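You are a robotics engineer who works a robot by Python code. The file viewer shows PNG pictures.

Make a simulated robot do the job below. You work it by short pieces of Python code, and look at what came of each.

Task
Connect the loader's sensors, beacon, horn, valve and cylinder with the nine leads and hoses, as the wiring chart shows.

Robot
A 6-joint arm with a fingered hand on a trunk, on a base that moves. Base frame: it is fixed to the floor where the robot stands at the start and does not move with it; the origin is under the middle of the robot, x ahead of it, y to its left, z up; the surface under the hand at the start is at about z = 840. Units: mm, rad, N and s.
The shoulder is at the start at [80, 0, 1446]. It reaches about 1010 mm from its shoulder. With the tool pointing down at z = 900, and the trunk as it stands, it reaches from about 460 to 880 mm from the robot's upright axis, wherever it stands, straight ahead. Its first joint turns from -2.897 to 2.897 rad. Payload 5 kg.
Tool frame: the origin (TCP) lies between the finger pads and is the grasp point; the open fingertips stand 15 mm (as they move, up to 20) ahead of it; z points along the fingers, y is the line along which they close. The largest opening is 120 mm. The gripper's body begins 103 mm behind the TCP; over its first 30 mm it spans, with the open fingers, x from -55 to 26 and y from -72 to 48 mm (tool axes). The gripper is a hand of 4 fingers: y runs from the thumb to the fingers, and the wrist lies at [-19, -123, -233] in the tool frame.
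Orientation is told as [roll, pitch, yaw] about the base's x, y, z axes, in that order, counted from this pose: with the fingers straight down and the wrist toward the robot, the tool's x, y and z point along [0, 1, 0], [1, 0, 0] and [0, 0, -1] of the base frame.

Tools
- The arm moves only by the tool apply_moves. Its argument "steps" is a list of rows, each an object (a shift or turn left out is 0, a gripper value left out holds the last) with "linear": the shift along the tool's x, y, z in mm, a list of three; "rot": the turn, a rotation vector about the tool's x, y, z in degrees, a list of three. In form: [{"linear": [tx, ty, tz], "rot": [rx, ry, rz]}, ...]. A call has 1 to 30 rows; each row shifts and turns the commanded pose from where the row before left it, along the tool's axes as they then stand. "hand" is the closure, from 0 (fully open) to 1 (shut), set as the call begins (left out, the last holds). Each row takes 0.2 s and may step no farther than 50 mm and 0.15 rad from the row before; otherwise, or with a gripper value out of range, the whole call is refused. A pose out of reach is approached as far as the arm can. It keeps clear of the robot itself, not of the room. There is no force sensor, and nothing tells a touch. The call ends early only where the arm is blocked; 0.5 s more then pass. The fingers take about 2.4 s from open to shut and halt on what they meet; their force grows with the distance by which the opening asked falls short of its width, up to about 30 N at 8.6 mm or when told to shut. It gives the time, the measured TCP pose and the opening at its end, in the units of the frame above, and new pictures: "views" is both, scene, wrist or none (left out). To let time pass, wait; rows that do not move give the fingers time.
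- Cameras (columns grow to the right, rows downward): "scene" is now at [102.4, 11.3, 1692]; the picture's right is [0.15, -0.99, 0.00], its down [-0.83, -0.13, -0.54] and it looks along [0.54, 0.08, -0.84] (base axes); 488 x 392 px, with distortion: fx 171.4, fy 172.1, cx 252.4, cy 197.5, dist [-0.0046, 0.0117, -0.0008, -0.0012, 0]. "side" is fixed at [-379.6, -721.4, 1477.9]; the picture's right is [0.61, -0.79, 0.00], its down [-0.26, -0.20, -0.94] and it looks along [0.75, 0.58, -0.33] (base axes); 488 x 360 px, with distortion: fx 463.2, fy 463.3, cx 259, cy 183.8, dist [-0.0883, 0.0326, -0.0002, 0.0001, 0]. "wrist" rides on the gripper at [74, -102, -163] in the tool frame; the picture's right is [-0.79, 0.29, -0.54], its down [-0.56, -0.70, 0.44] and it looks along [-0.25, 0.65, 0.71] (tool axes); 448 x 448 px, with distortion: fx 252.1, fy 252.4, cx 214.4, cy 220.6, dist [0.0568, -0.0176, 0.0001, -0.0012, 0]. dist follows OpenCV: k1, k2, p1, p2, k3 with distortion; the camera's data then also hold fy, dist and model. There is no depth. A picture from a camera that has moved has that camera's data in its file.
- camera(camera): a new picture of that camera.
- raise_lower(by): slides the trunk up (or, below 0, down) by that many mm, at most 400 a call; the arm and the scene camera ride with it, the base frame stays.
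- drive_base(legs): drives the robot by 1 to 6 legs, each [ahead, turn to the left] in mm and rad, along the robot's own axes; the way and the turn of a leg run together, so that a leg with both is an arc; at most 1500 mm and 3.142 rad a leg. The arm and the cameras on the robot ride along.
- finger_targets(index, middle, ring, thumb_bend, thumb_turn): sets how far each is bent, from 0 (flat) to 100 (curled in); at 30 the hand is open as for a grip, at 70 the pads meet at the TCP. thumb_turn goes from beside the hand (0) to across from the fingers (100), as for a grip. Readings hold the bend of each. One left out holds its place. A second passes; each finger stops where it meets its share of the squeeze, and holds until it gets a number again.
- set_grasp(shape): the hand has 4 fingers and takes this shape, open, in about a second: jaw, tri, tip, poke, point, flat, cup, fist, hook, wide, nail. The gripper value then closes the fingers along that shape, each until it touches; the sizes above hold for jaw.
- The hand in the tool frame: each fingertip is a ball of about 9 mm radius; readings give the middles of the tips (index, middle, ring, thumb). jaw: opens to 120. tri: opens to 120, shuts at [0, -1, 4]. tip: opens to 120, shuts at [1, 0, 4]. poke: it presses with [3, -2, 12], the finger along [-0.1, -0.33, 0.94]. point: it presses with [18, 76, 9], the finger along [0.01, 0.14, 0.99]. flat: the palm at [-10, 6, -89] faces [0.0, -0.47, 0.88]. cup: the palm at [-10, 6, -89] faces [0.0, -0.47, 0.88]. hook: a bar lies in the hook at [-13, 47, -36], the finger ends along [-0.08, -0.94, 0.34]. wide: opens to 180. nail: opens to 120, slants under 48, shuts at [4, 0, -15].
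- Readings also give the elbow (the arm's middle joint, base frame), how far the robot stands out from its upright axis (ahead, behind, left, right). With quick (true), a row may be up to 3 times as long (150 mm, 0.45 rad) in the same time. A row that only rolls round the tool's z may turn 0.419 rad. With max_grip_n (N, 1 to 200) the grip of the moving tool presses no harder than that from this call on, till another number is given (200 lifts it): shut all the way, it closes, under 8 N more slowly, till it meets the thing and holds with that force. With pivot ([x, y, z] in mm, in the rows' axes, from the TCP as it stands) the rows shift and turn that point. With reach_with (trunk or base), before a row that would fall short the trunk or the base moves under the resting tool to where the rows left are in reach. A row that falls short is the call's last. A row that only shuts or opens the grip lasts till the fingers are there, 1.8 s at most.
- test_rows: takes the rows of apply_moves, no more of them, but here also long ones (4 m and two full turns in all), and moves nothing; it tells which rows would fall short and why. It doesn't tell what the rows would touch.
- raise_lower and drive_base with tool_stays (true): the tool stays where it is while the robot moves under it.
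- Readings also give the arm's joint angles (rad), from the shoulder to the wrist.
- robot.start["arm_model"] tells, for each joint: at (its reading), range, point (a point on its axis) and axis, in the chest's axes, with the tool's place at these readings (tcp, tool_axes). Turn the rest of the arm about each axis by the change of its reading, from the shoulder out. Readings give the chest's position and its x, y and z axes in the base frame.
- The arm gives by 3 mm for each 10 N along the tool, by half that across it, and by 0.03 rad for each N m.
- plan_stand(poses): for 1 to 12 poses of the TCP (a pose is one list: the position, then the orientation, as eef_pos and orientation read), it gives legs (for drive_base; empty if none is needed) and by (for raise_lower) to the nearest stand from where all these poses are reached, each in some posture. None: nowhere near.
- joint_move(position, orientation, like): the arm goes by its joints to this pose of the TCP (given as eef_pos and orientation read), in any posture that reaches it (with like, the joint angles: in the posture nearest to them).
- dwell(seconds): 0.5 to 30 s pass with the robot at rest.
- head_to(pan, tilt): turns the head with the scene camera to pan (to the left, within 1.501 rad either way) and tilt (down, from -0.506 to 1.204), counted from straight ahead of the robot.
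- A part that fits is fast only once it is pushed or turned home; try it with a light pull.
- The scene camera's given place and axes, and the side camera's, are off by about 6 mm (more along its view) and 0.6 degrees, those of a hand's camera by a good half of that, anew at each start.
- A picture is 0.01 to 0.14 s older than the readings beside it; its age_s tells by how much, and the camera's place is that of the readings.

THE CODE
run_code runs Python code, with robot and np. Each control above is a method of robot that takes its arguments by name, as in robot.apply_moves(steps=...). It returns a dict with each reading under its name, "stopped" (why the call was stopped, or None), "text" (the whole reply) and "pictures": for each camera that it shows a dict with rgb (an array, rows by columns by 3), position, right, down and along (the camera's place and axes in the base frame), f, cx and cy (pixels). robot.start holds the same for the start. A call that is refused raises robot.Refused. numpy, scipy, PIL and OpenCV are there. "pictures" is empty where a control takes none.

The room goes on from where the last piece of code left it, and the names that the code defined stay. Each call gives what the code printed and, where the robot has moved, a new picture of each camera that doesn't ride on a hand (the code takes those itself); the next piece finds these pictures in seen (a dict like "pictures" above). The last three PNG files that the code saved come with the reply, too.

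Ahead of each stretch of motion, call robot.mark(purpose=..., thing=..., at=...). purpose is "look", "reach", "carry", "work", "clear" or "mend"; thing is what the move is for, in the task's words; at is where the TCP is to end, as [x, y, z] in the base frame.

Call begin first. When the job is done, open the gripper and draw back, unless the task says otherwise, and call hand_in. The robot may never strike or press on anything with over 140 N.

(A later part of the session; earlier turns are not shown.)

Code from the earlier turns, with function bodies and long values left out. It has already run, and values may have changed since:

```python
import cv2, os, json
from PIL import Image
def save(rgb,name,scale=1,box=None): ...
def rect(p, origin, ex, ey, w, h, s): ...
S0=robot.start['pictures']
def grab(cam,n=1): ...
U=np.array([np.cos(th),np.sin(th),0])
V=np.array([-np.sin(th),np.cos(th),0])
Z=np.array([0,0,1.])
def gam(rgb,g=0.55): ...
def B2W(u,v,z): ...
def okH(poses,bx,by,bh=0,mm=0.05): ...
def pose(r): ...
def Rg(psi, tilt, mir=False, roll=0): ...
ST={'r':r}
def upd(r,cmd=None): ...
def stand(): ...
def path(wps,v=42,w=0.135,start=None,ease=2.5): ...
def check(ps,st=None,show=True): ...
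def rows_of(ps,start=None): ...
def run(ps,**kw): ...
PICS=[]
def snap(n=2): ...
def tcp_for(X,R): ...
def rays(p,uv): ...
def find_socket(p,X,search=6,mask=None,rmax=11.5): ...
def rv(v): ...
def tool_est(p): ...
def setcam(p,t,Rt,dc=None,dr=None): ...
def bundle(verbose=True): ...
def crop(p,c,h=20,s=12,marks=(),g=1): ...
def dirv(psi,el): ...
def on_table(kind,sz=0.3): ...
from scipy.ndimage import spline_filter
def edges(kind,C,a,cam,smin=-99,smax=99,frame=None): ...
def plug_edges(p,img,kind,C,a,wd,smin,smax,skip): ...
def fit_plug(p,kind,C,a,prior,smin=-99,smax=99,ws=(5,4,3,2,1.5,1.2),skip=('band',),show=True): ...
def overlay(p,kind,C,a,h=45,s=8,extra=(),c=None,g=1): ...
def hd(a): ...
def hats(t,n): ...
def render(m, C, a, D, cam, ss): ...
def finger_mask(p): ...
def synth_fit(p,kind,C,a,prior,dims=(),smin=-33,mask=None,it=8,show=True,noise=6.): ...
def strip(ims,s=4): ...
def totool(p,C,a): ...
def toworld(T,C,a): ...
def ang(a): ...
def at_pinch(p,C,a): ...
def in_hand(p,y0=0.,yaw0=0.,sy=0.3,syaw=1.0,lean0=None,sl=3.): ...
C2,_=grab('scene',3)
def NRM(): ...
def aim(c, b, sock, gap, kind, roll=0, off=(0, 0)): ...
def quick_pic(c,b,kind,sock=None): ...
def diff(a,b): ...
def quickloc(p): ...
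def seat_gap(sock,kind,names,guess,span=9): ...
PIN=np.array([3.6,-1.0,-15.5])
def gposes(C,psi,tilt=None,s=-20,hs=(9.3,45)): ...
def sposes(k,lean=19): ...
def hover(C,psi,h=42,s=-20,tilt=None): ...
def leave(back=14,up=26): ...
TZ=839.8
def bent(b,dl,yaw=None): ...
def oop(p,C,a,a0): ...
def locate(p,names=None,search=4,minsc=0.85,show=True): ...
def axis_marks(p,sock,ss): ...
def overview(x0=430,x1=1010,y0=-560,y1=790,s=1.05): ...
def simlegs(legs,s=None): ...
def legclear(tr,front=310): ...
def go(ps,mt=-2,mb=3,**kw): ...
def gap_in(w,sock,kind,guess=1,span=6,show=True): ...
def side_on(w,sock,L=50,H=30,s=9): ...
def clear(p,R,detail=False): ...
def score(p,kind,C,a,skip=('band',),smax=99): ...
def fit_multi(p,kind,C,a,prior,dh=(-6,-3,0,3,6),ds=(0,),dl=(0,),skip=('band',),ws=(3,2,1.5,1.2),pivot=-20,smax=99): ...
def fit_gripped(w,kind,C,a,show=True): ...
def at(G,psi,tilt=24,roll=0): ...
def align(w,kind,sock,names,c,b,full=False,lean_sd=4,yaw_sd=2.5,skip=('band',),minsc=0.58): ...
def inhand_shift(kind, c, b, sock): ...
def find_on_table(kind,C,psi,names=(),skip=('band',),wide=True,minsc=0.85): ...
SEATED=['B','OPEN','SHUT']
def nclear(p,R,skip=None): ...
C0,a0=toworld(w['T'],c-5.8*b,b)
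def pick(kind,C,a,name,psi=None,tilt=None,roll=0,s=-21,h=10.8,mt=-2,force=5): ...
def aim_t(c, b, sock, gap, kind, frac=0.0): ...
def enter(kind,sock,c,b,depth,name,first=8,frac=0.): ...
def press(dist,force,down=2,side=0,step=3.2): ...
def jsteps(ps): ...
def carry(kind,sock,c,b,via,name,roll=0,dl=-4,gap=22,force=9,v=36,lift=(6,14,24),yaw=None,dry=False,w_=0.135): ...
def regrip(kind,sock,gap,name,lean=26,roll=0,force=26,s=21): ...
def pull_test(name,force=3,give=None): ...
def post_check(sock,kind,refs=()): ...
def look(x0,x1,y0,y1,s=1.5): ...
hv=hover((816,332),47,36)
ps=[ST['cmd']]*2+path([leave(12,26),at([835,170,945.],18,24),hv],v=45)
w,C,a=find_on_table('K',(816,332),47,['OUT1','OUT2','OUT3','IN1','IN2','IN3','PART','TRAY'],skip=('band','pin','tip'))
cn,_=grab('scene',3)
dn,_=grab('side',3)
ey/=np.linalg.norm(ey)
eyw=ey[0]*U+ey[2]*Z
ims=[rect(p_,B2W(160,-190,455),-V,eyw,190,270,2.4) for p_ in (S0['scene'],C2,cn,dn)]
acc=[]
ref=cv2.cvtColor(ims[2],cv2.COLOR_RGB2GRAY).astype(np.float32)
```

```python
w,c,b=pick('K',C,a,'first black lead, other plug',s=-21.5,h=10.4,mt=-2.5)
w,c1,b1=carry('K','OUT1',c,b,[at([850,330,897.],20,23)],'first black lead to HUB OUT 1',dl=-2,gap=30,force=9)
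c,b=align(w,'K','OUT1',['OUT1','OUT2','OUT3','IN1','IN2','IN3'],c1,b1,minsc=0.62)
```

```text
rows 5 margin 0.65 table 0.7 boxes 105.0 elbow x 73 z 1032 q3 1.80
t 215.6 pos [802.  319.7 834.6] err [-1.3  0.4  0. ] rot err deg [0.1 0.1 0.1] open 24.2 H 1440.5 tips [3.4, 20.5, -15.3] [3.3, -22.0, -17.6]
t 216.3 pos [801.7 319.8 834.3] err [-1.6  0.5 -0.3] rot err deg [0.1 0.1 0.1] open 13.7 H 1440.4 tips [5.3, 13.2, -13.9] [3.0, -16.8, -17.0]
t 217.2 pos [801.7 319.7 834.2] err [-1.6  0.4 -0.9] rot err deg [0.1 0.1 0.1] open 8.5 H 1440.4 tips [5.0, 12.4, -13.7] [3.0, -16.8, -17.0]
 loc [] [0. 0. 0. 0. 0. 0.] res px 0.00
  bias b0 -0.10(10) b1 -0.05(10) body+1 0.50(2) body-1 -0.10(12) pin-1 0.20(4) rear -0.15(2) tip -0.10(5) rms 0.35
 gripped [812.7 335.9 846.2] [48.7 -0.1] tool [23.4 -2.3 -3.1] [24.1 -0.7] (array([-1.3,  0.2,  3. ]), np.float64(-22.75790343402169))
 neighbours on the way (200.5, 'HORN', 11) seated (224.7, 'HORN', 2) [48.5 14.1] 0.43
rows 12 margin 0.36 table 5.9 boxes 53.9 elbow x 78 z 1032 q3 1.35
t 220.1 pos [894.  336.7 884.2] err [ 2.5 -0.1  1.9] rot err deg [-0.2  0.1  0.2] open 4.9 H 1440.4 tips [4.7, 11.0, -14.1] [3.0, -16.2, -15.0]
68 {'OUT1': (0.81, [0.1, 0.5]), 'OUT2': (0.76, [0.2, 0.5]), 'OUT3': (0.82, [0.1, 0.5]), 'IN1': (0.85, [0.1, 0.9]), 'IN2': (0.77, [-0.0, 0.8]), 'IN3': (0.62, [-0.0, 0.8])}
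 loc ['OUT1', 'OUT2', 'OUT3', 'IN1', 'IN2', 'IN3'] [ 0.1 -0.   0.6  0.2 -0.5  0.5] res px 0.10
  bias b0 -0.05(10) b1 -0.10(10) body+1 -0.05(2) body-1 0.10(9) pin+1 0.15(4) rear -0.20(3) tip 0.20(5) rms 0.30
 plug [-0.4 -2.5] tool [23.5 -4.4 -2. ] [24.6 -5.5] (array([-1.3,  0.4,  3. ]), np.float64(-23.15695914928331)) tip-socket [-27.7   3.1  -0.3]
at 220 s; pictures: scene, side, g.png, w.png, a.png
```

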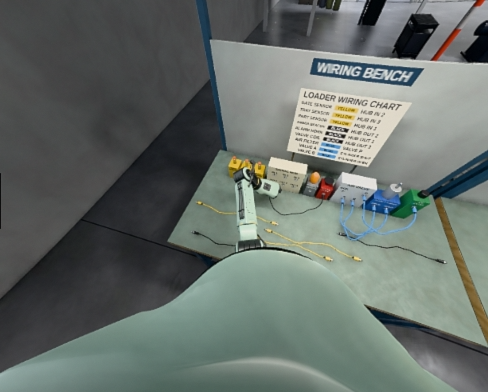

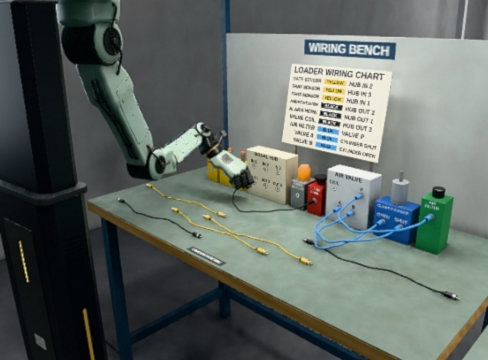

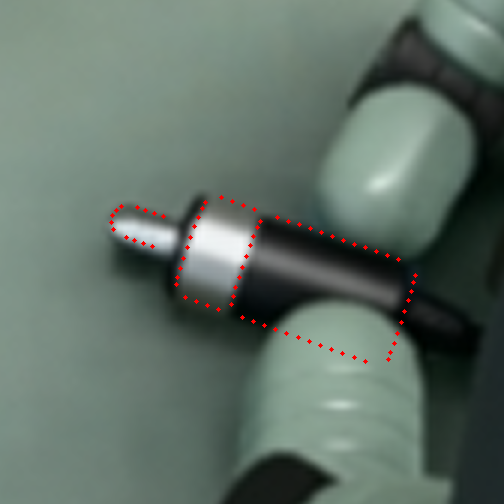

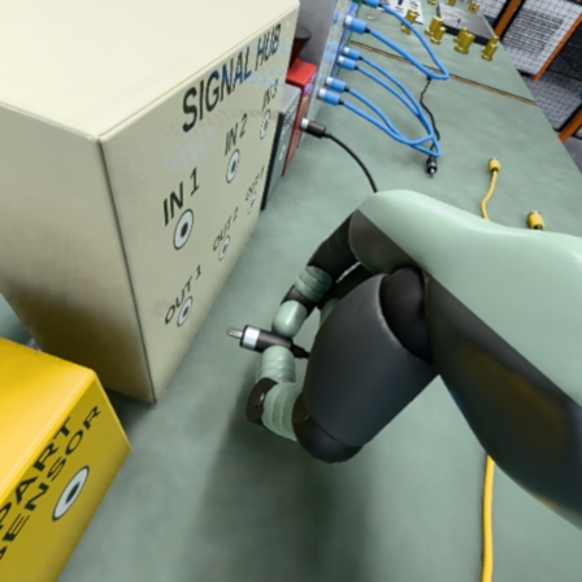

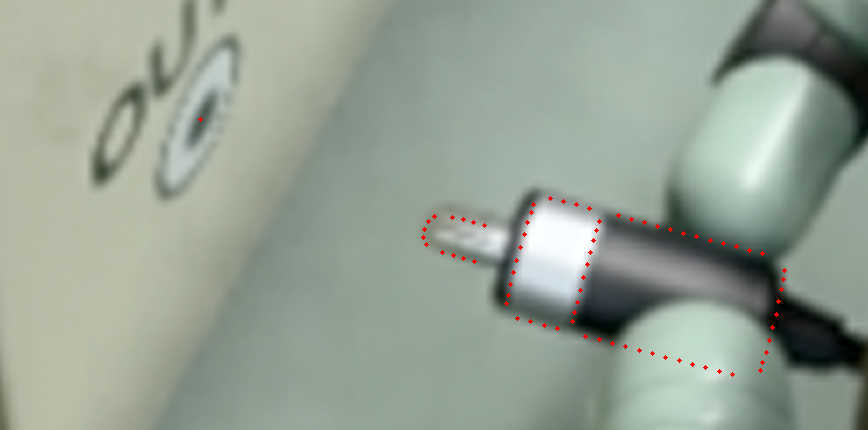

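```python
def plug_in(kind,sock,c,b,name,frac=0.8,over=9,force=27,down=2):
    w,g,s,gap,i1=enter(kind,sock,c,b,5,name,first=6,frac=frac); ims=[i1]; ok=g<2.5 and s>6
    if ok:
        press(gap+over,force,down=down,step=2.5); w,g,s,gap,i2=inhand_shift(kind,c,b,sock); ims.append(i2)
    Image.fromarray(np.hstack(ims)).save('a.png'); return w,gap,ok
w,gap,ok=plug_in('K','OUT1',c,b,'first black lead into HUB OUT 1')
```

```text
rows 7 margin 0.36 table 49.4 boxes 18.7 elbow x 264 z 1078 q3 1.18
t 222.0 pos [924.7 334.3 882.8] err [-1.2  1.8 -0.6] rot err deg [ 0.2 -0.2 -0.1] open 6.3 H 1440.4 tips [4.7, 11.0, -14.1] [2.3, -15.7, -17.0]
 loc [] [0. 0. 0. 0. 0. 0.] res px 0.00
 slid 1.0 (support 19) face-socket [-7.6  0.8 -0.8] chest 0.0002
rows 8 margin 0.40 table 47.4 boxes 2.1 elbow x 297 z 1098 q3 1.09
t 224.0 pos [934.4 332.2 882.5] err [-8.   1.2  1.1] rot err deg [ 0.2 -0.3 -0.1] open 5.4 H 1441.2 tips [5.2, 10.4, -13.6] [0.0, -15.3, -17.4]
 loc [] [0. 0. 0. 0. 0. 0.] res px 0.00
 slid 4.0 (support 19) face-socket [-0.2  0.1 -1.2] chest 0.0023
at 224 s; pictures: scene, side, a.png
```

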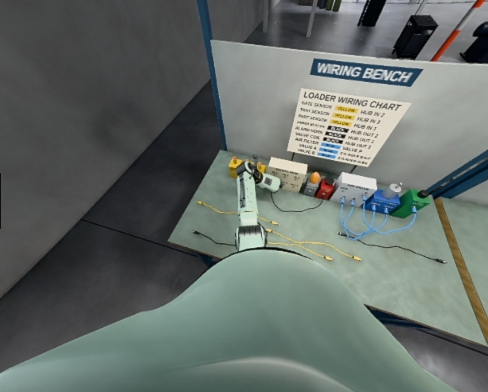

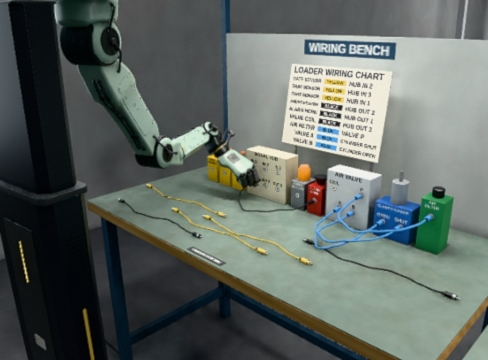

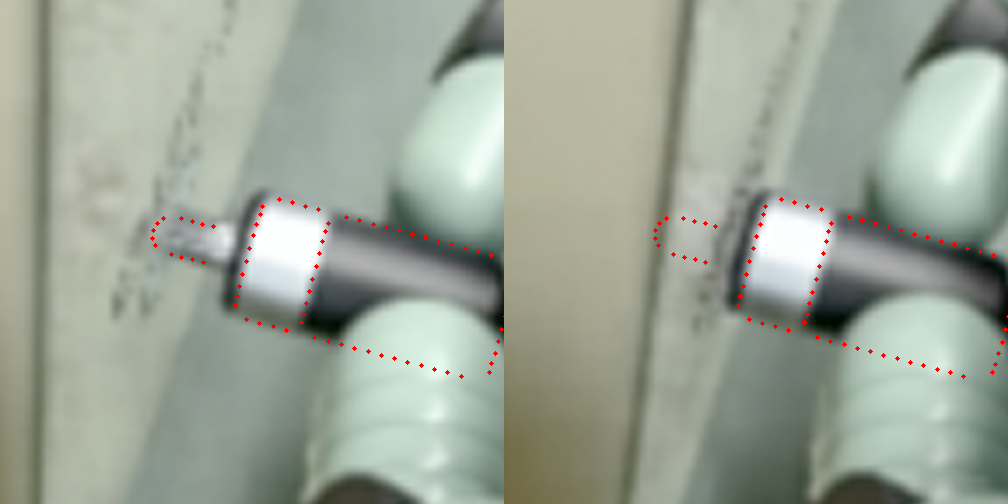

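```python
r=pull_test('the black plug in HUB OUT 1',give=7); w=post_check('OUT1','K'); SEATED.append('OUT1')
d,_=grab('side',2); c_,_=grab('scene',2)
def blue(p,z,box,s): 
    im=rect(p,[box[1],box[3],z],[0,-1,0],[-1,0,0],box[3]-box[2],box[1]-box[0],s).astype(float); return np.clip((im[...,2]-im[...,0]-25)*4,0,255)
box=(660,860,-200,-10); ims=[]
for z in (850,862,874,886):
    im=np.dstack([blue(PICS[68],z,box,1.8),blue(d,z,box,1.8),blue(PICS[53],z,box,1.8)]).astype(np.uint8).copy()
    for X in [(724,-50),(722,-79),(750,-117),(755,-94)]: cv2.circle(im,(int((box[3]-X[1])*1.8),int((box[1]-X[0])*1.8)),4 if X[0]<730 else 20,(255,255,255),1)
    cv2.putText(im,str(z),(5,15),0,0.5,(255,255,255),1); ims.append(im)
Image.fromarray(np.hstack(ims)).save('a.png')
```

```text
t 225.5 pos [932.  332.3 882.2] err [1.  0.2 0.8] rot err deg [ 0.4 -0.2 -0. ] open 5.5 H 1440.9 tips [5.3, 10.5, -14.3] [1.1, -16.6, -15.6]
 chest -0.0001
 loc [] [0. 0. 0. 0. 0. 0.] res px 0.00
  OUT1 face-socket [-0.5  1.  -0. ]
 pinch (array([-0.9, -0.2,  2. ]), np.float64(-22.152117744130994))
at 225 s; pictures: scene, side, b.png, a.png
```

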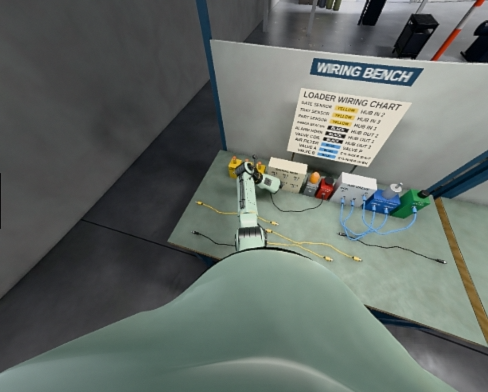

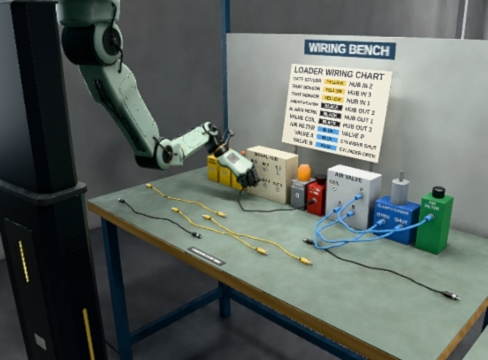

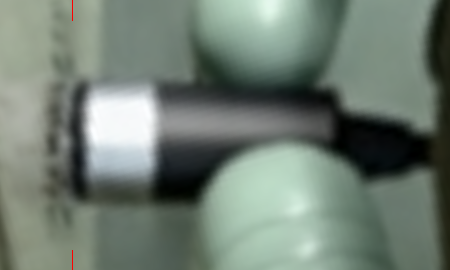

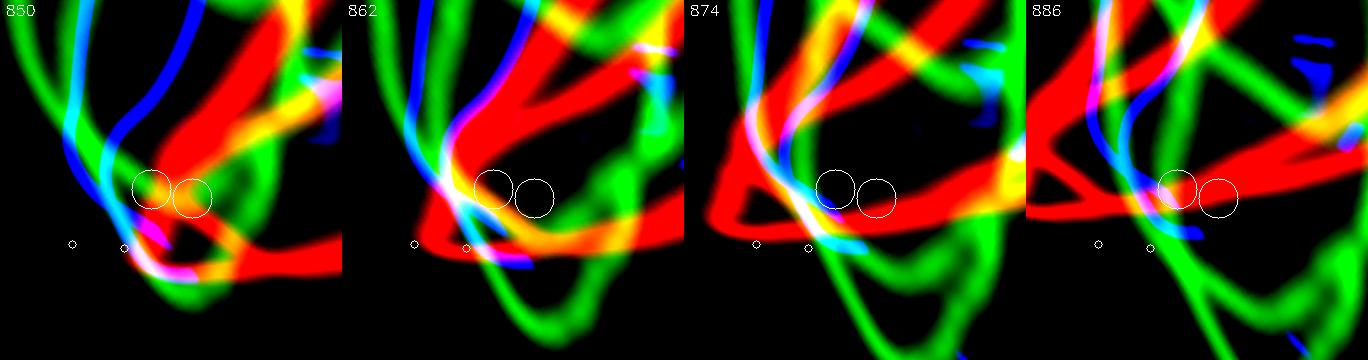

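```python
for i in (12,41,53):
    p=PICS[i]; p['mask']=finger_mask(p)
    C,a=fit_plug(p,'K',np.array([725,-50.5,846.3]),V,lambda C,a:np.r_[(C[2]-846.3)/0.1,a[2]/0.003,(hd(a)[0]-85)/2],skip=('pin','tip','band'),ws=(2,1.5,1.2),show=False); print(i,C,hd(a))
K3L=(C,a); ST['cmd']=w['T']
pre=at(np.r_[C[:2],TZ+42]+58*a,85,23)
ps=[ST['cmd']]*2+path([leave(12,28),at([830,220,955.],25,24),at([750,70,925.],70,23),pre],v=45)
robot.mark(purpose='clear',thing='plug in HUB OUT 1, on to the second black lead',at=pre[0].tolist())
r=go(ps,hand=0.79,max_grip_n=5)
w=snap(); locate(w,['BEACON','COIL','OUT3','IN3','OUT2'],minsc=0.85); quickloc(w); ST['cmd']=w['T']
save(w['rgb'],'w.png',1.5)
```

```text
12 [725.7 -49.5 846.3] [83.6 -0. ]
41 [655.3 -44.5 846.3] [85.  0.]
53 [723.1 -49.3 846.3] [86.4  0. ]
rows 18 margin 0.35 table 32.3 boxes 12.8 elbow x 116 z 1034 q3 1.15
t 230.4 pos [727.1  12.2 869.2] err [-0.9  0.9  3.1] rot err deg [ 0.1  0.4 -0.2] open 25.1 H 1440.9 tips [3.8, 22.4, -14.5] [3.0, -23.3, -16.7]
72 {'BEACON': (0.98, [-0.3, 0.6]), 'COIL': (0.96, [-0.3, 0.5]), 'OUT3': (0.97, [-0.3, 0.7]), 'OUT2': (0.96, [-0.3, 0.8])}
 loc ['BEACON', 'COIL', 'OUT3', 'OUT2'] [ 0.5  0.   0.3  1.1 -0.3 -0.7] res px 0.03
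at 230 s; pictures: scene, side, w.png
```

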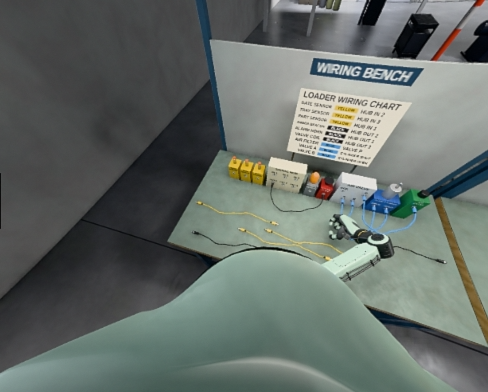

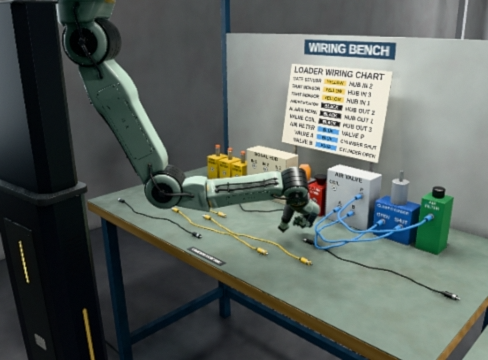

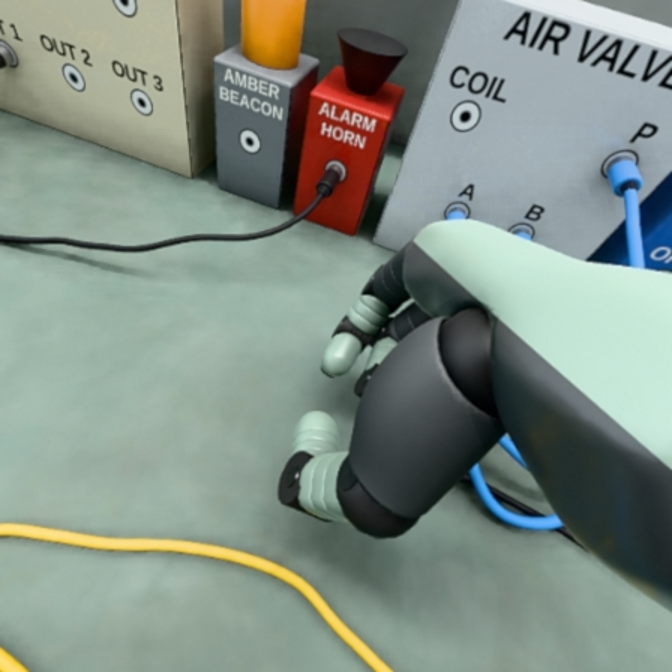

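```python
w=snap(); Image.fromarray(gam(w['rgb'].astype(np.uint8),0.7)).resize((896,896),Image.LANCZOS).save('b.png'); overview(); print(stand(), ST['r']['eef_pos'], ST['r']['opening'])
```

```text
(214.8, 312.6, np.float64(0.042212922824994094), 1440.9) [727.1, 12.2, 869.2] 25.1
at 230 s; pictures: b.png
```

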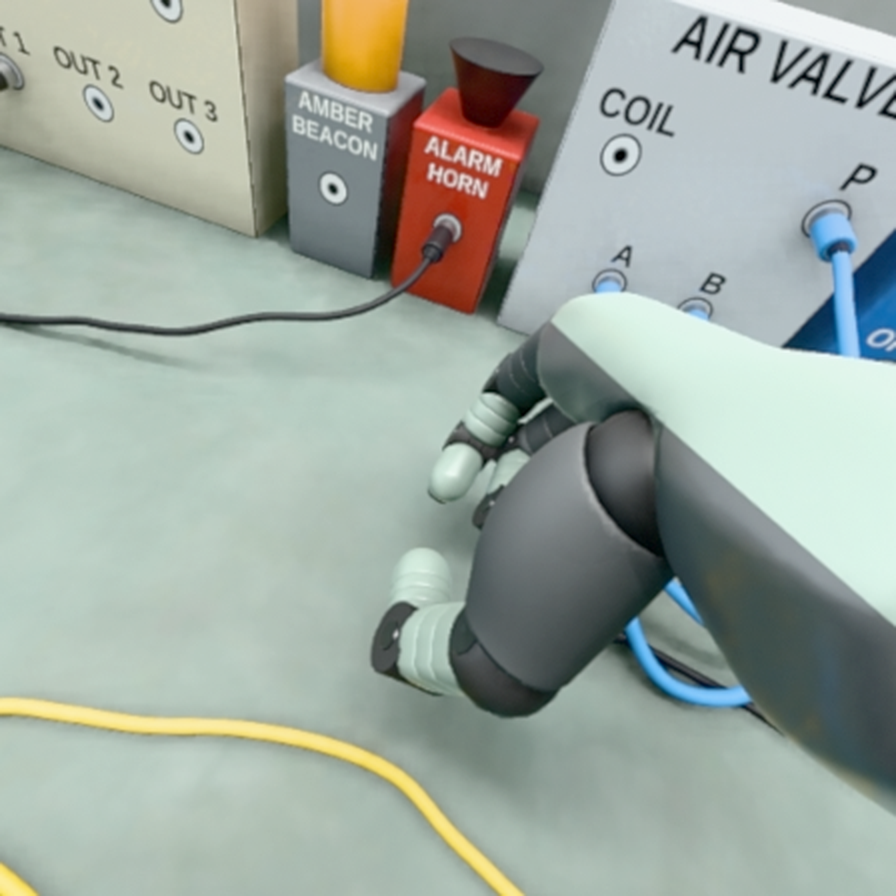

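```python
Image.fromarray(overview()).save('a.png')
```

```text
at 230 s; pictures: a.png
```

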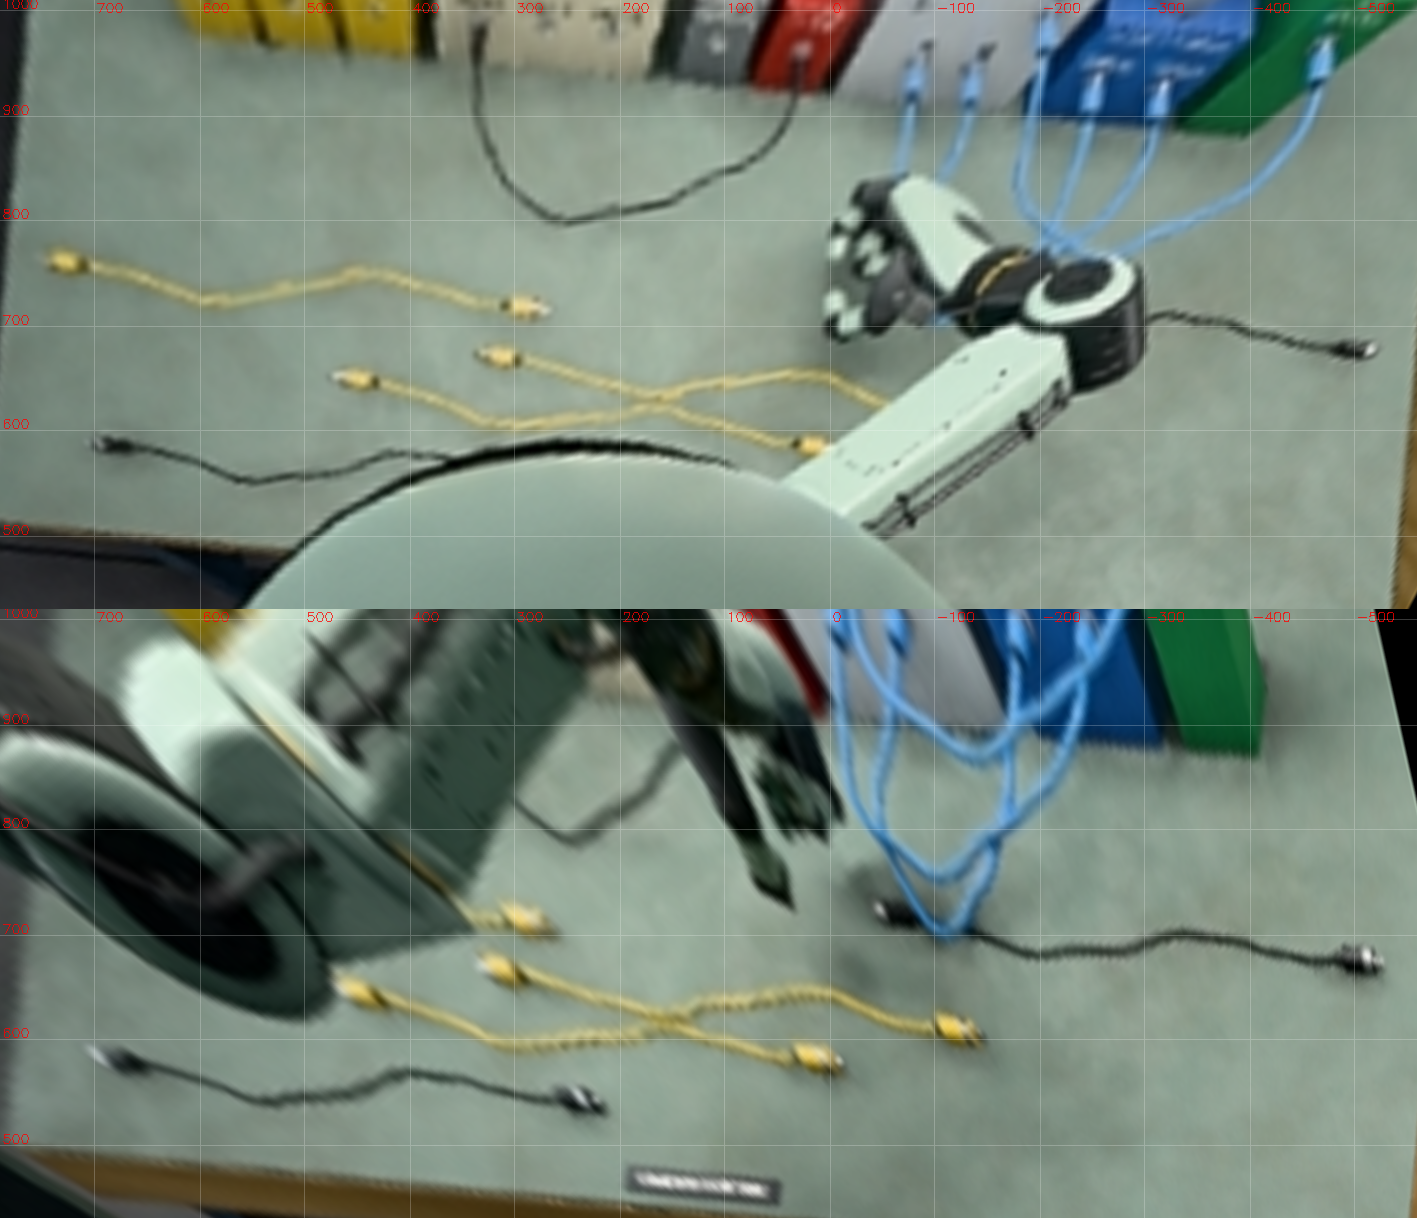

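```python
w=PICS[72]; ST['cmd']=w['T']; C,a=K3L; print(C,hd(a))
Rn=Rg(85,23)
G0=np.r_[C[:2],TZ+14.5]
ps=path([(tcp_for(G0+40*a+[0,0,6],Rn),Rn),(tcp_for(G0+18*a,Rn),Rn),(tcp_for(G0-6*a,Rn),Rn)],v=20)
robot.mark(purpose='reach',thing='black lead plug',at=tcp_for(G0-21*a-4*Z,Rn).tolist())
go(ps)
w=snap(); locate(w,['OUT2','OUT3','BEACON','COIL'],show=True); quickloc(w); w['mask']=finger_mask(w)
Image.fromarray(np.hstack([overlay(w,'K',C,a,50,6),cv2.resize(w['rgb'],(600,600))])).save('a.png')
```

```text
[723.1 -49.3 846.3] [86.4  0. ]
rows 7 margin 0.51 table 4.8 boxes 131.0 elbow x 171 z 1065 q3 1.09
t 232.1 pos [721.3 -52.8 835.5] err [-2.7 -0.2 -3.1] rot err deg [-0.3 -0.3 -0.2] open 25.3 H 1440.9 tips [3.8, 22.4, -14.5] [3.0, -23.3, -16.7]
74 {'OUT3': (0.97, [-0.2, 0.3]), 'BEACON': (0.98, [-0.2, 0.2]), 'COIL': (0.95, [-0.3, 0.3])}
 loc ['OUT3', 'BEACON', 'COIL'] [ 0.2 -0.1  0.2  0.1 -0.1 -0.2] res px 0.01
at 232 s; pictures: scene, side, a.png
```

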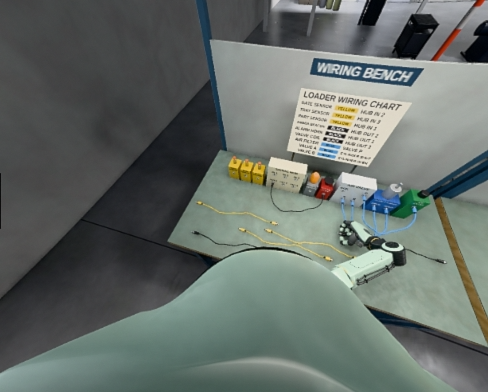

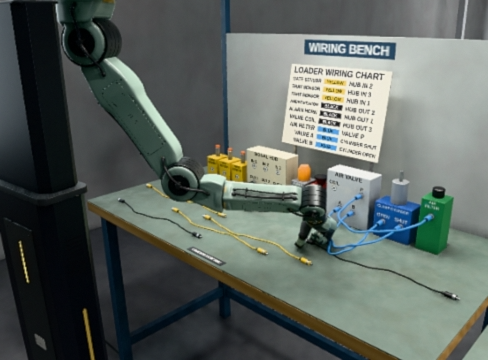

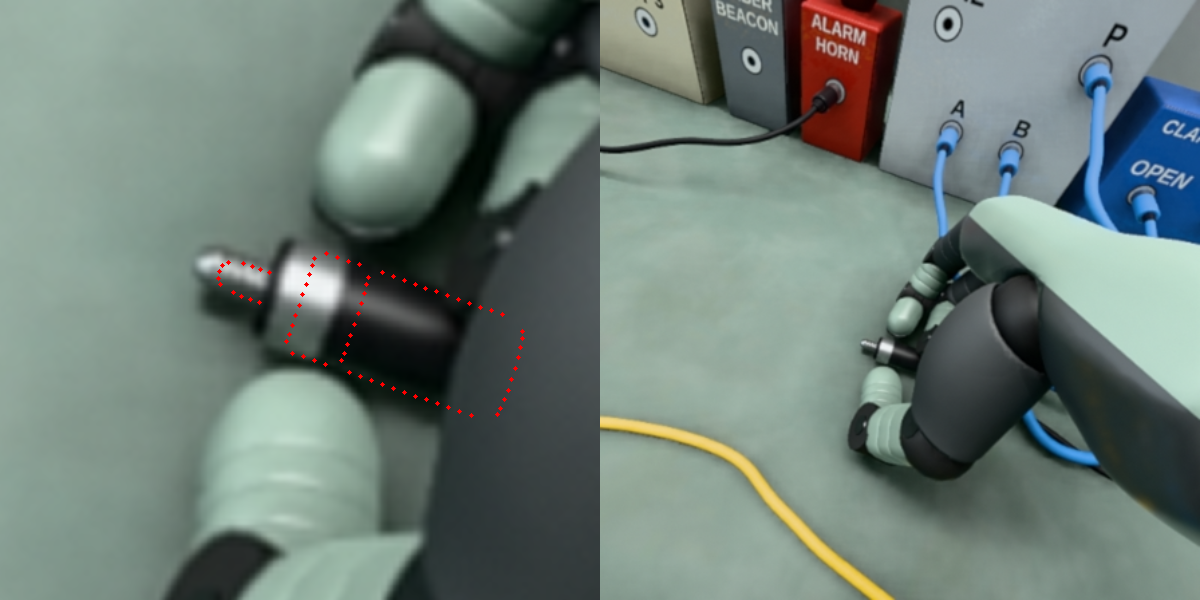

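```python
print(PICS[72]['T'][0],PICS[72]['tcp'],w['T'][0],w['tcp'],ST['r']['chest axes'][0])
z=TZ+6.5; pr=lambda C,a:np.r_[(C[2]-z)/0.1,a[2]/0.003]
C1,a1=fit_multi(w,'K',C+3*a,a,pr,dh=(-3,0,3),skip=(),pivot=-12); print(C1,hd(a1),at_pinch(w,C1,a1),'pinch',w['T'][0]+w['T'][1]@PIN)
Image.fromarray(overlay(w,'K',C1,a1,50,7)).save('a.png')
```

```text
[726.6  12.5 869. ] [727.1  12.2 869.2] [722.3 -52.5 835.3] [721.3 -52.8 835.5] [0.9991, 0.0423, 0.0]
  bias b0 -0.05(8) b1 0.05(8) band+1 0.20(1) body+1 -0.10(2) pin-1 0.05(4) tip -1.20(3) rms 0.42
[720.8 -46.  846.3] [85.2  0. ] (array([-1.8, -1.5,  4.3]), np.float64(-9.242423571563394)) pinch [720.9 -55.1 851. ]
at 232 s; pictures: a.png
```

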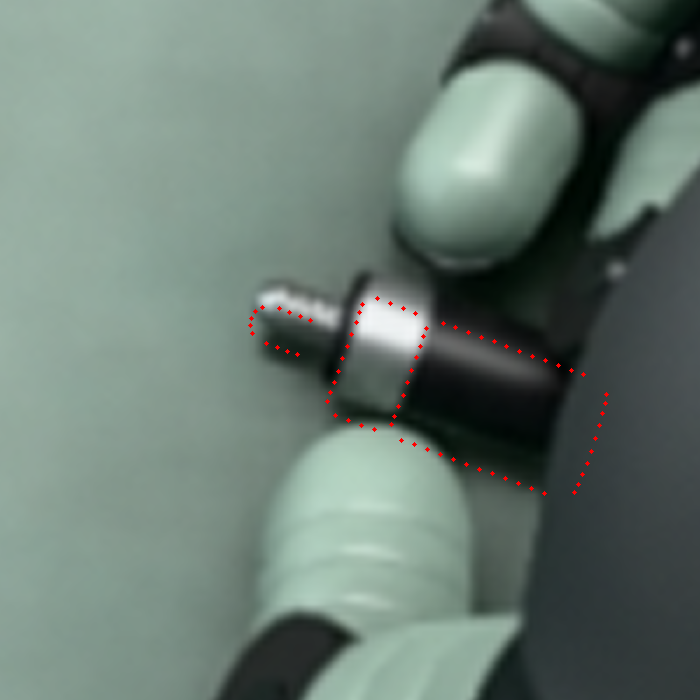

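```python
C=np.array([723.2,-46.1,z]); a=dirv(np.radians(86),0); ST['cmd']=w['T']
G=np.r_[C[:2],TZ+10.4]-21.5*a
ps=path([(tcp_for(G,Rn),Rn)],v=9)
go(ps,mt=-2.5); r=run([ST['cmd']],hand=1.0,max_grip_n=5)
if r['opening']>11: r=run([(ST['cmd'][0]+0.5*Z,Rn)]*2)
w=snap(); locate(w,['OUT3','BEACON','COIL'],show=False); quickloc(w); c,b=fit_gripped(w,'K',C,a); ST['cmd']=w['T']
Image.fromarray(np.hstack([overlay(w,'K',*toworld(w['T'],c,b),42,7,c=(200,258)),cv2.resize(w['rgb'],(588,588))])).save('a.png')
```

```text
rows 4 margin 0.59 table 0.7 boxes 130.9 elbow x 187 z 1093 q3 1.02
t 233.4 pos [722.9 -65.4 835.7] err [-0.  -0.5  1.2] rot err deg [0.1 0.2 0.2] open 24.6 H 1440.9 tips [3.8, 22.4, -14.5] [3.0, -23.3, -16.7]
t 235.0 pos [723.  -65.5 835.8] err [ 0.1 -0.6  1.3] rot err deg [-0.   0.1  0.2] open 5.6 H 1440.9 tips [4.8, 9.9, -13.5] [1.8, -17.3, -16.8]
 loc ['OUT3', 'BEACON', 'COIL'] [ 0.4  0.2  0.3 -0.7 -0.1 -0.2] res px 0.03
  bias b0 -0.50(1) b1 -0.10(1) body+1 -0.40(1) body-1 0.20(9) pin+1 0.00(2) rms 0.57
 gripped [722.7 -45.6 846.5] [83.2 -0.3] tool [21.7 -2.4 -2.5] [23.2  2.1] (array([-1.7,  0.5,  4. ]), np.float64(-21.9573763247593))
at 235 s; pictures: scene, side, a.png
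```

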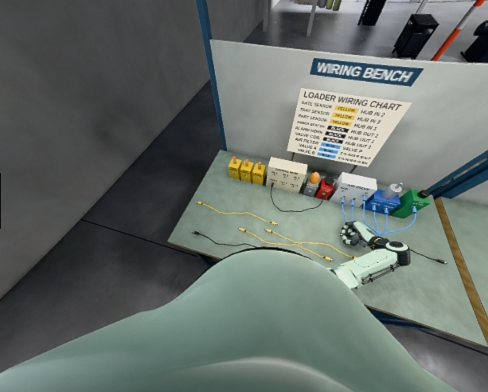

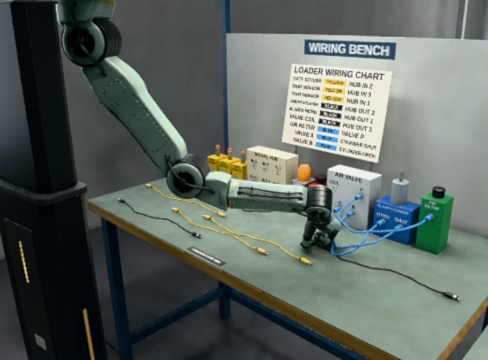

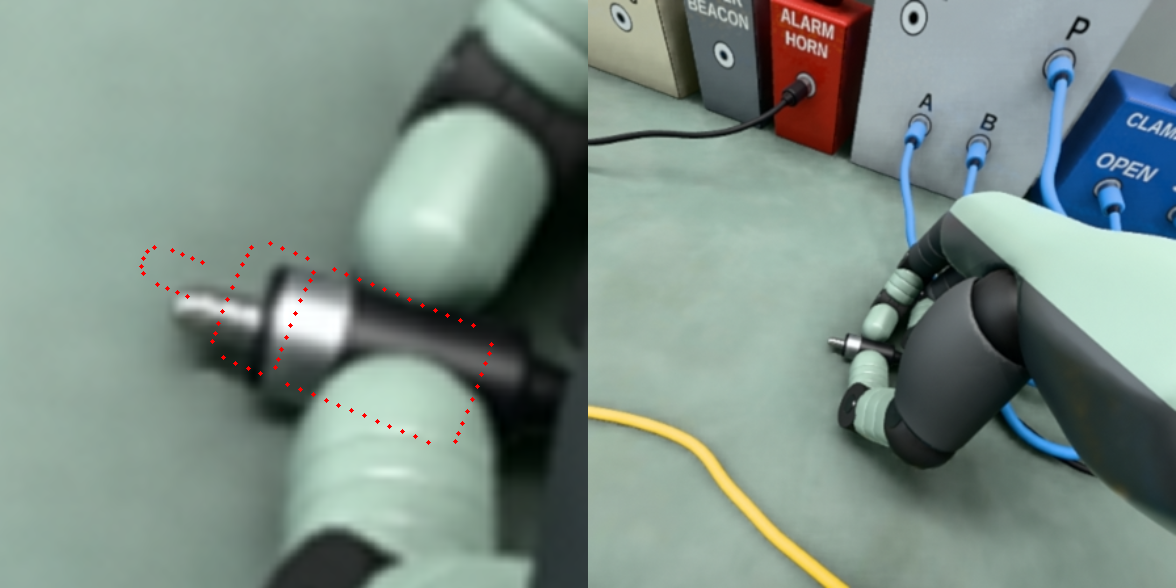

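```python
for p in PICS[55:]: print(p['id'],p['tcp'].round(),p['tips'][0],p['tips'][3], np.linalg.norm(p['tips'][0]-p['tips'][3]).round(1))
print(ST['r']['fingertips'])
img=[spline_filter(w['rgb'][...,k].astype(float),3) for k in range(3)]; best=[]
for dh in range(-6,19,3):
    a1=dirv(np.radians(86+dh),0); e1=np.cross(Z,a1)
    for s in np.arange(-9,1,1):
        for l in np.arange(-3,6,1):
            C1=C+s*a1+l*e1; E,nn,wt_,tag,e=plug_edges(w,img,'K',C1,a1,1.0,-99,99,()); best.append((wt_.sum(),dh,s,l,tuple(C1)))
best.sort(reverse=True); print([np.round(x[:4],1).tolist() for x in best[:8]])
Image.fromarray(np.hstack([overlay(w,'K',np.array(x[4]),dirv(np.radians(86+x[1]),0),36,6,c=(200,262),g=0.7) for x in best[:3]])).save('a.png')
```

```text
55 [ 892. -138.  948.] [  5.3   8.5 -15.5] [ -2.5 -15.6 -16.7] 25.4
56 [816. -85. 993.] [  3.9  21.3 -13.7] [  2.2 -21.5 -15.5] 42.9
57 [923. 688. 871.] [  3.9  21.3 -13.7] [  2.2 -21.5 -15.5] 42.9
58 [946. 685. 836.] [  4.9  11.5 -14.3] [  3.  -17.  -15.5] 28.6
59 [ 797.  362. 1305.] [  5.1   9.2 -14. ] [  3.6 -15.6 -15.5] 24.9
60 [867.  48. 885.] [  5.1   9.2 -14. ] [  3.6 -15.6 -15.5] 24.9
61 [896.  44. 887.] [  5.1   9.2 -14. ] [  3.6 -15.6 -15.5] 24.9
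62 [908.  43. 883.] [  9.2   8.4 -13.6] [  0.6 -15.2 -16.2] 25.3
63 [904.  46. 881.] [  3.8  18.6 -15.1] [  1.2 -19.8 -16.7] 38.5
64 [908.  45. 882.] [  5.2  12.6 -15.3] [  1.4 -13.9 -17.7] 26.9
65 [906.  45. 882.] [  4.2  12.5 -13.7] [  3.7 -16.1 -17.3] 28.8
66 [792. 332. 870.] [  4.   22.1 -13.9] [  2.  -22.6 -16.6] 44.8
67 [802. 320. 834.] [  5.   12.4 -13.7] [  3.  -16.8 -17. ] 29.5
68 [894. 337. 884.] [  4.7  11.  -14.1] [  3.  -16.2 -15. ] 27.3
69 [925. 334. 883.] [  4.7  11.  -14.1] [  2.3 -15.7 -17. ] 27.0
70 [934. 332. 882.] [  5.2  10.4 -13.6] [  0.  -15.3 -17.4] 26.5
71 [932. 332. 882.] [  5.3  10.5 -14.3] [  1.1 -16.6 -15.6] 27.5
72 [727.  12. 869.] [  3.8  22.4 -14.5] [  3.  -23.3 -16.7] 45.8
73 [727.  12. 869.] [  3.8  22.4 -14.5] [  3.  -23.3 -16.7] 45.8
74 [721. -53. 836.] [  3.8  22.4 -14.5] [  3.  -23.3 -16.7] 45.8
75 [723. -66. 836.] [  4.8   9.9 -13.5] [  1.8 -17.3 -16.8] 27.6
[[4.8, 9.9, -13.5], [-10.5, -4.4, -60.3], [-32.9, -9.1, -70.6], [1.8, -17.3, -16.8]]
[[29.1, 6.0, -4.0, 3.0], [28.8, 3.0, -5.0, 2.0], [28.5, 12.0, -4.0, 3.0], [26.9, 9.0, -4.0, 4.0], [26.5, 12.0, -4.0, 5.0], [25.7, 9.0, -4.0, 3.0], [25.0, 0.0, -5.0, 2.0], [24.8, 6.0, -4.0, 2.0]]
at 235 s; pictures: a.png
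```

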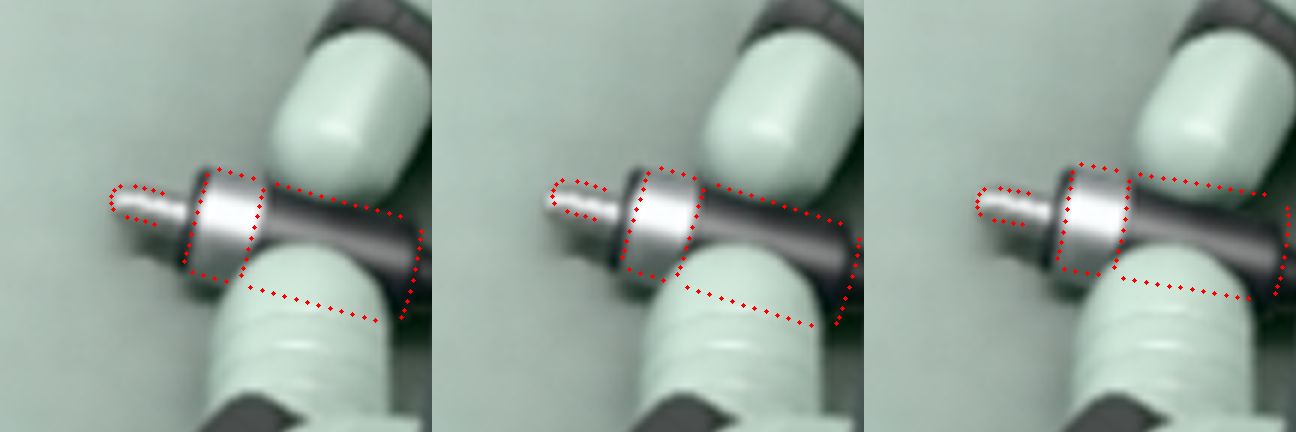

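```python
x=best[0]; C=np.array(x[4]); a=dirv(np.radians(86+x[1]),0)
C,a=fit_multi(w,'K',C,a,lambda C,a:np.r_[(C[2]-z)/0.7,a[2]/0.02],dh=(-2,0,2),skip=()); c,b=totool(w,C,a); print(C,hd(a),c,ang(b),at_pinch(w,C,a))
via=[at([700,20,872],88,24),at([688,200,900],88,24),at([705,415,925],78,24),at([785,385,935],40,24),at([850,300,915],5,22)]
ps=carry('K','OUT2',c,b,via,'black lead',dl=-2,gap=30,force=10,lift=([0,3,3],[-1,10,7]),yaw=-2,dry=True,v=40)
Image.fromarray(overlay(w,'K',C,a,36,8,c=(200,262),g=0.7)).save('a.png')
```

```text
bias b0 -0.10(7) b1 -0.05(10) band+1 -0.60(1) band-1 0.00(2) body-1 -0.10(8) pin-1 0.10(4) tip -0.10(5) rms 0.28
[720.8 -50.7 846.2] [90.2 -0.2] [16.8 -3.9 -4.2] [23.2 -4.9] (array([-1.8,  1.3,  4.4]), np.float64(-16.697498849016263))
 neighbours on the way (19.1, 'OUT1', 5) seated (8.4, 'OUT1', 5) [50.2  7.4] 0.45
rows 27 margin 0.39 table 4.9 boxes 47.1 elbow x 11 z 1032 q3 1.04
 max joint step [0.16, 0.09, 0.0, 0.15, 0.16, 0.07, 0.22] q5 range -1.61 -1.17
at 235 s; pictures: a.png
```

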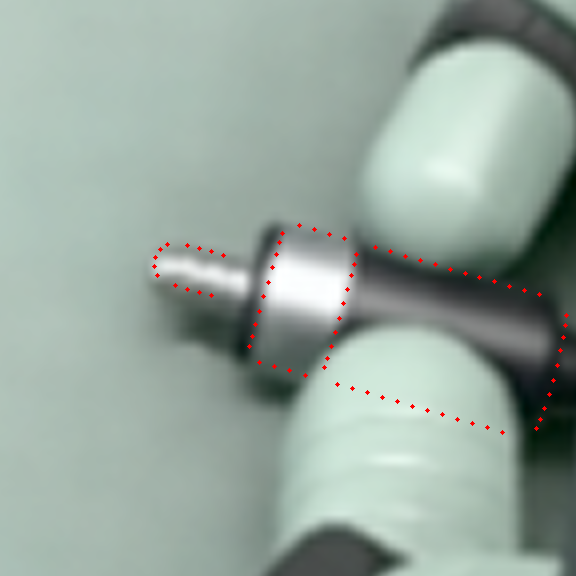

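```python
o=check(ps); print(o[:,3].round())
via=[at([702,20,872],88,24),at([700,200,900],84,24),at([735,410,925],62,24),at([800,385,937],30,24),at([852,302,917],3,22)]
ps=carry('K','OUT2',c,b,via,'black lead',dl=-2,gap=30,force=10,lift=([0,3,3],[-1,10,7]),yaw=-2,dry=True,v=40)
o=check(ps); print(o[:,3].round())
print(robot.test_rows(steps=rows_of(ps))['text'][:600])
```

```text
rows 27 margin 0.39 table 4.9 boxes 47.1 elbow x 11 z 1032 q3 1.04
[191. 188. 178. 164. 151. 137. 123. 107.  90.  70.  50.  32.  18.  11.  15.  20.  33.  52.  73.  94. 114. 133. 154. 178. 210. 241. 257.]
 neighbours on the way (19.1, 'OUT1', 5) seated (8.4, 'OUT1', 5) [50.2  7.4] 0.45
rows 25 margin 0.39 table 4.9 boxes 47.1 elbow x 17 z 1032 q3 1.04
 max joint step [0.18, 0.09, 0.0, 0.15, 0.19, 0.08, 0.27] q5 range -1.61 -1.14
rows 25 margin 0.39 table 4.9 boxes 47.1 elbow x 17 z 1032 q3 1.04
[191. 188. 178. 165. 153. 139. 124. 107.  89.  66.  44.  26.  17.  19.  35.  50.  69.  92. 115. 136. 156. 178. 208. 239. 257.]
every row is in reach
fingertips at the last pose, as now bent (base frame): [[891.0, 265.0, 898.0], [861.0, 284.0, 937.0], [838.0, 291.0, 939.0], [891.0, 292.0, 900.0]]
at 235 s; pictures: scene, side
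```

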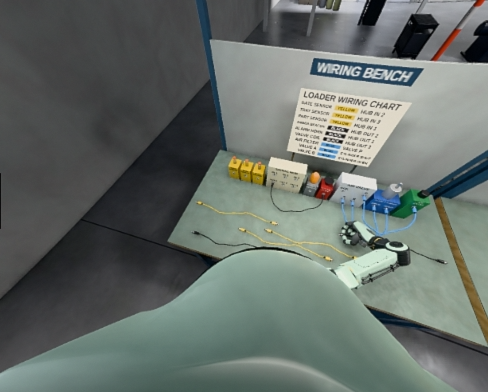

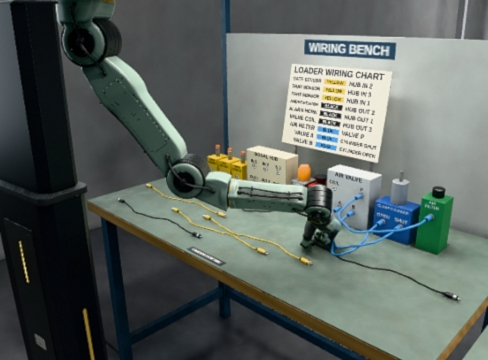

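```python
via=[at([702,20,872],88,24),at([698,200,900],84,24),at([728,418,925],64,24),at([798,388,937],30,24),at([852,302,917],3,22)]
w,c1,b1=carry('K','OUT2',c,b,via,'black lead',dl=-2,gap=30,force=10,lift=([0,3,3],[-1,10,7]),yaw=-2,v=38)
c,b=align(w,'K','OUT2',['OUT2','IN1','IN2','IN3','OUT3','PART','TRAY','BEACON'],c1,b1,minsc=0.62)
Image.fromarray(overview()).save('b.png')
```

```text
neighbours on the way (19.1, 'OUT1', 5) seated (8.4, 'OUT1', 5) [50.2  7.4] 0.45
rows 26 margin 0.39 table 4.9 boxes 47.1 elbow x 12 z 1032 q3 1.04
t 240.8 pos [893.3 275.3 882.9] err [ 1.4 -1.  -1.1] rot err deg [-0.   0.1  0.1] open 4.3 H 1440.9 tips [4.8, 9.9, -13.5] [3.4, -15.6, -15.7]
76 {'OUT2': (0.76, [0.2, 1.0]), 'IN1': (0.75, [-0.2, 2.7]), 'IN2': (0.77, [0.3, 1.5]), 'IN3': (0.66, [0.3, 1.1]), 'OUT3': (0.74, [0.2, 0.8]), 'BEACON': (0.88, [-0.2, 0.5])}
 loc ['OUT2', 'IN1', 'IN2', 'IN3', 'OUT3', 'BEACON'] [ 0.4 -0.9  0.1  0.9  0.6 -0.4] res px 0.31
  bias b0 -0.40(5) b1 -0.20(10) body-1 0.00(9) pin+1 -0.30(4) pin-1 -0.60(4) tip -0.50(5) rms 0.36
 plug [-3.1 -6.5] tool [15.7 -3.7 -2.2] [27.6 -4.3] (array([-2.6,  0.4,  4.9]), np.float64(-16.0271667063796)) tip-socket [-29.1  -0.2  -6.1]
at 241 s; pictures: scene, side, w.png, a.png, b.png
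```

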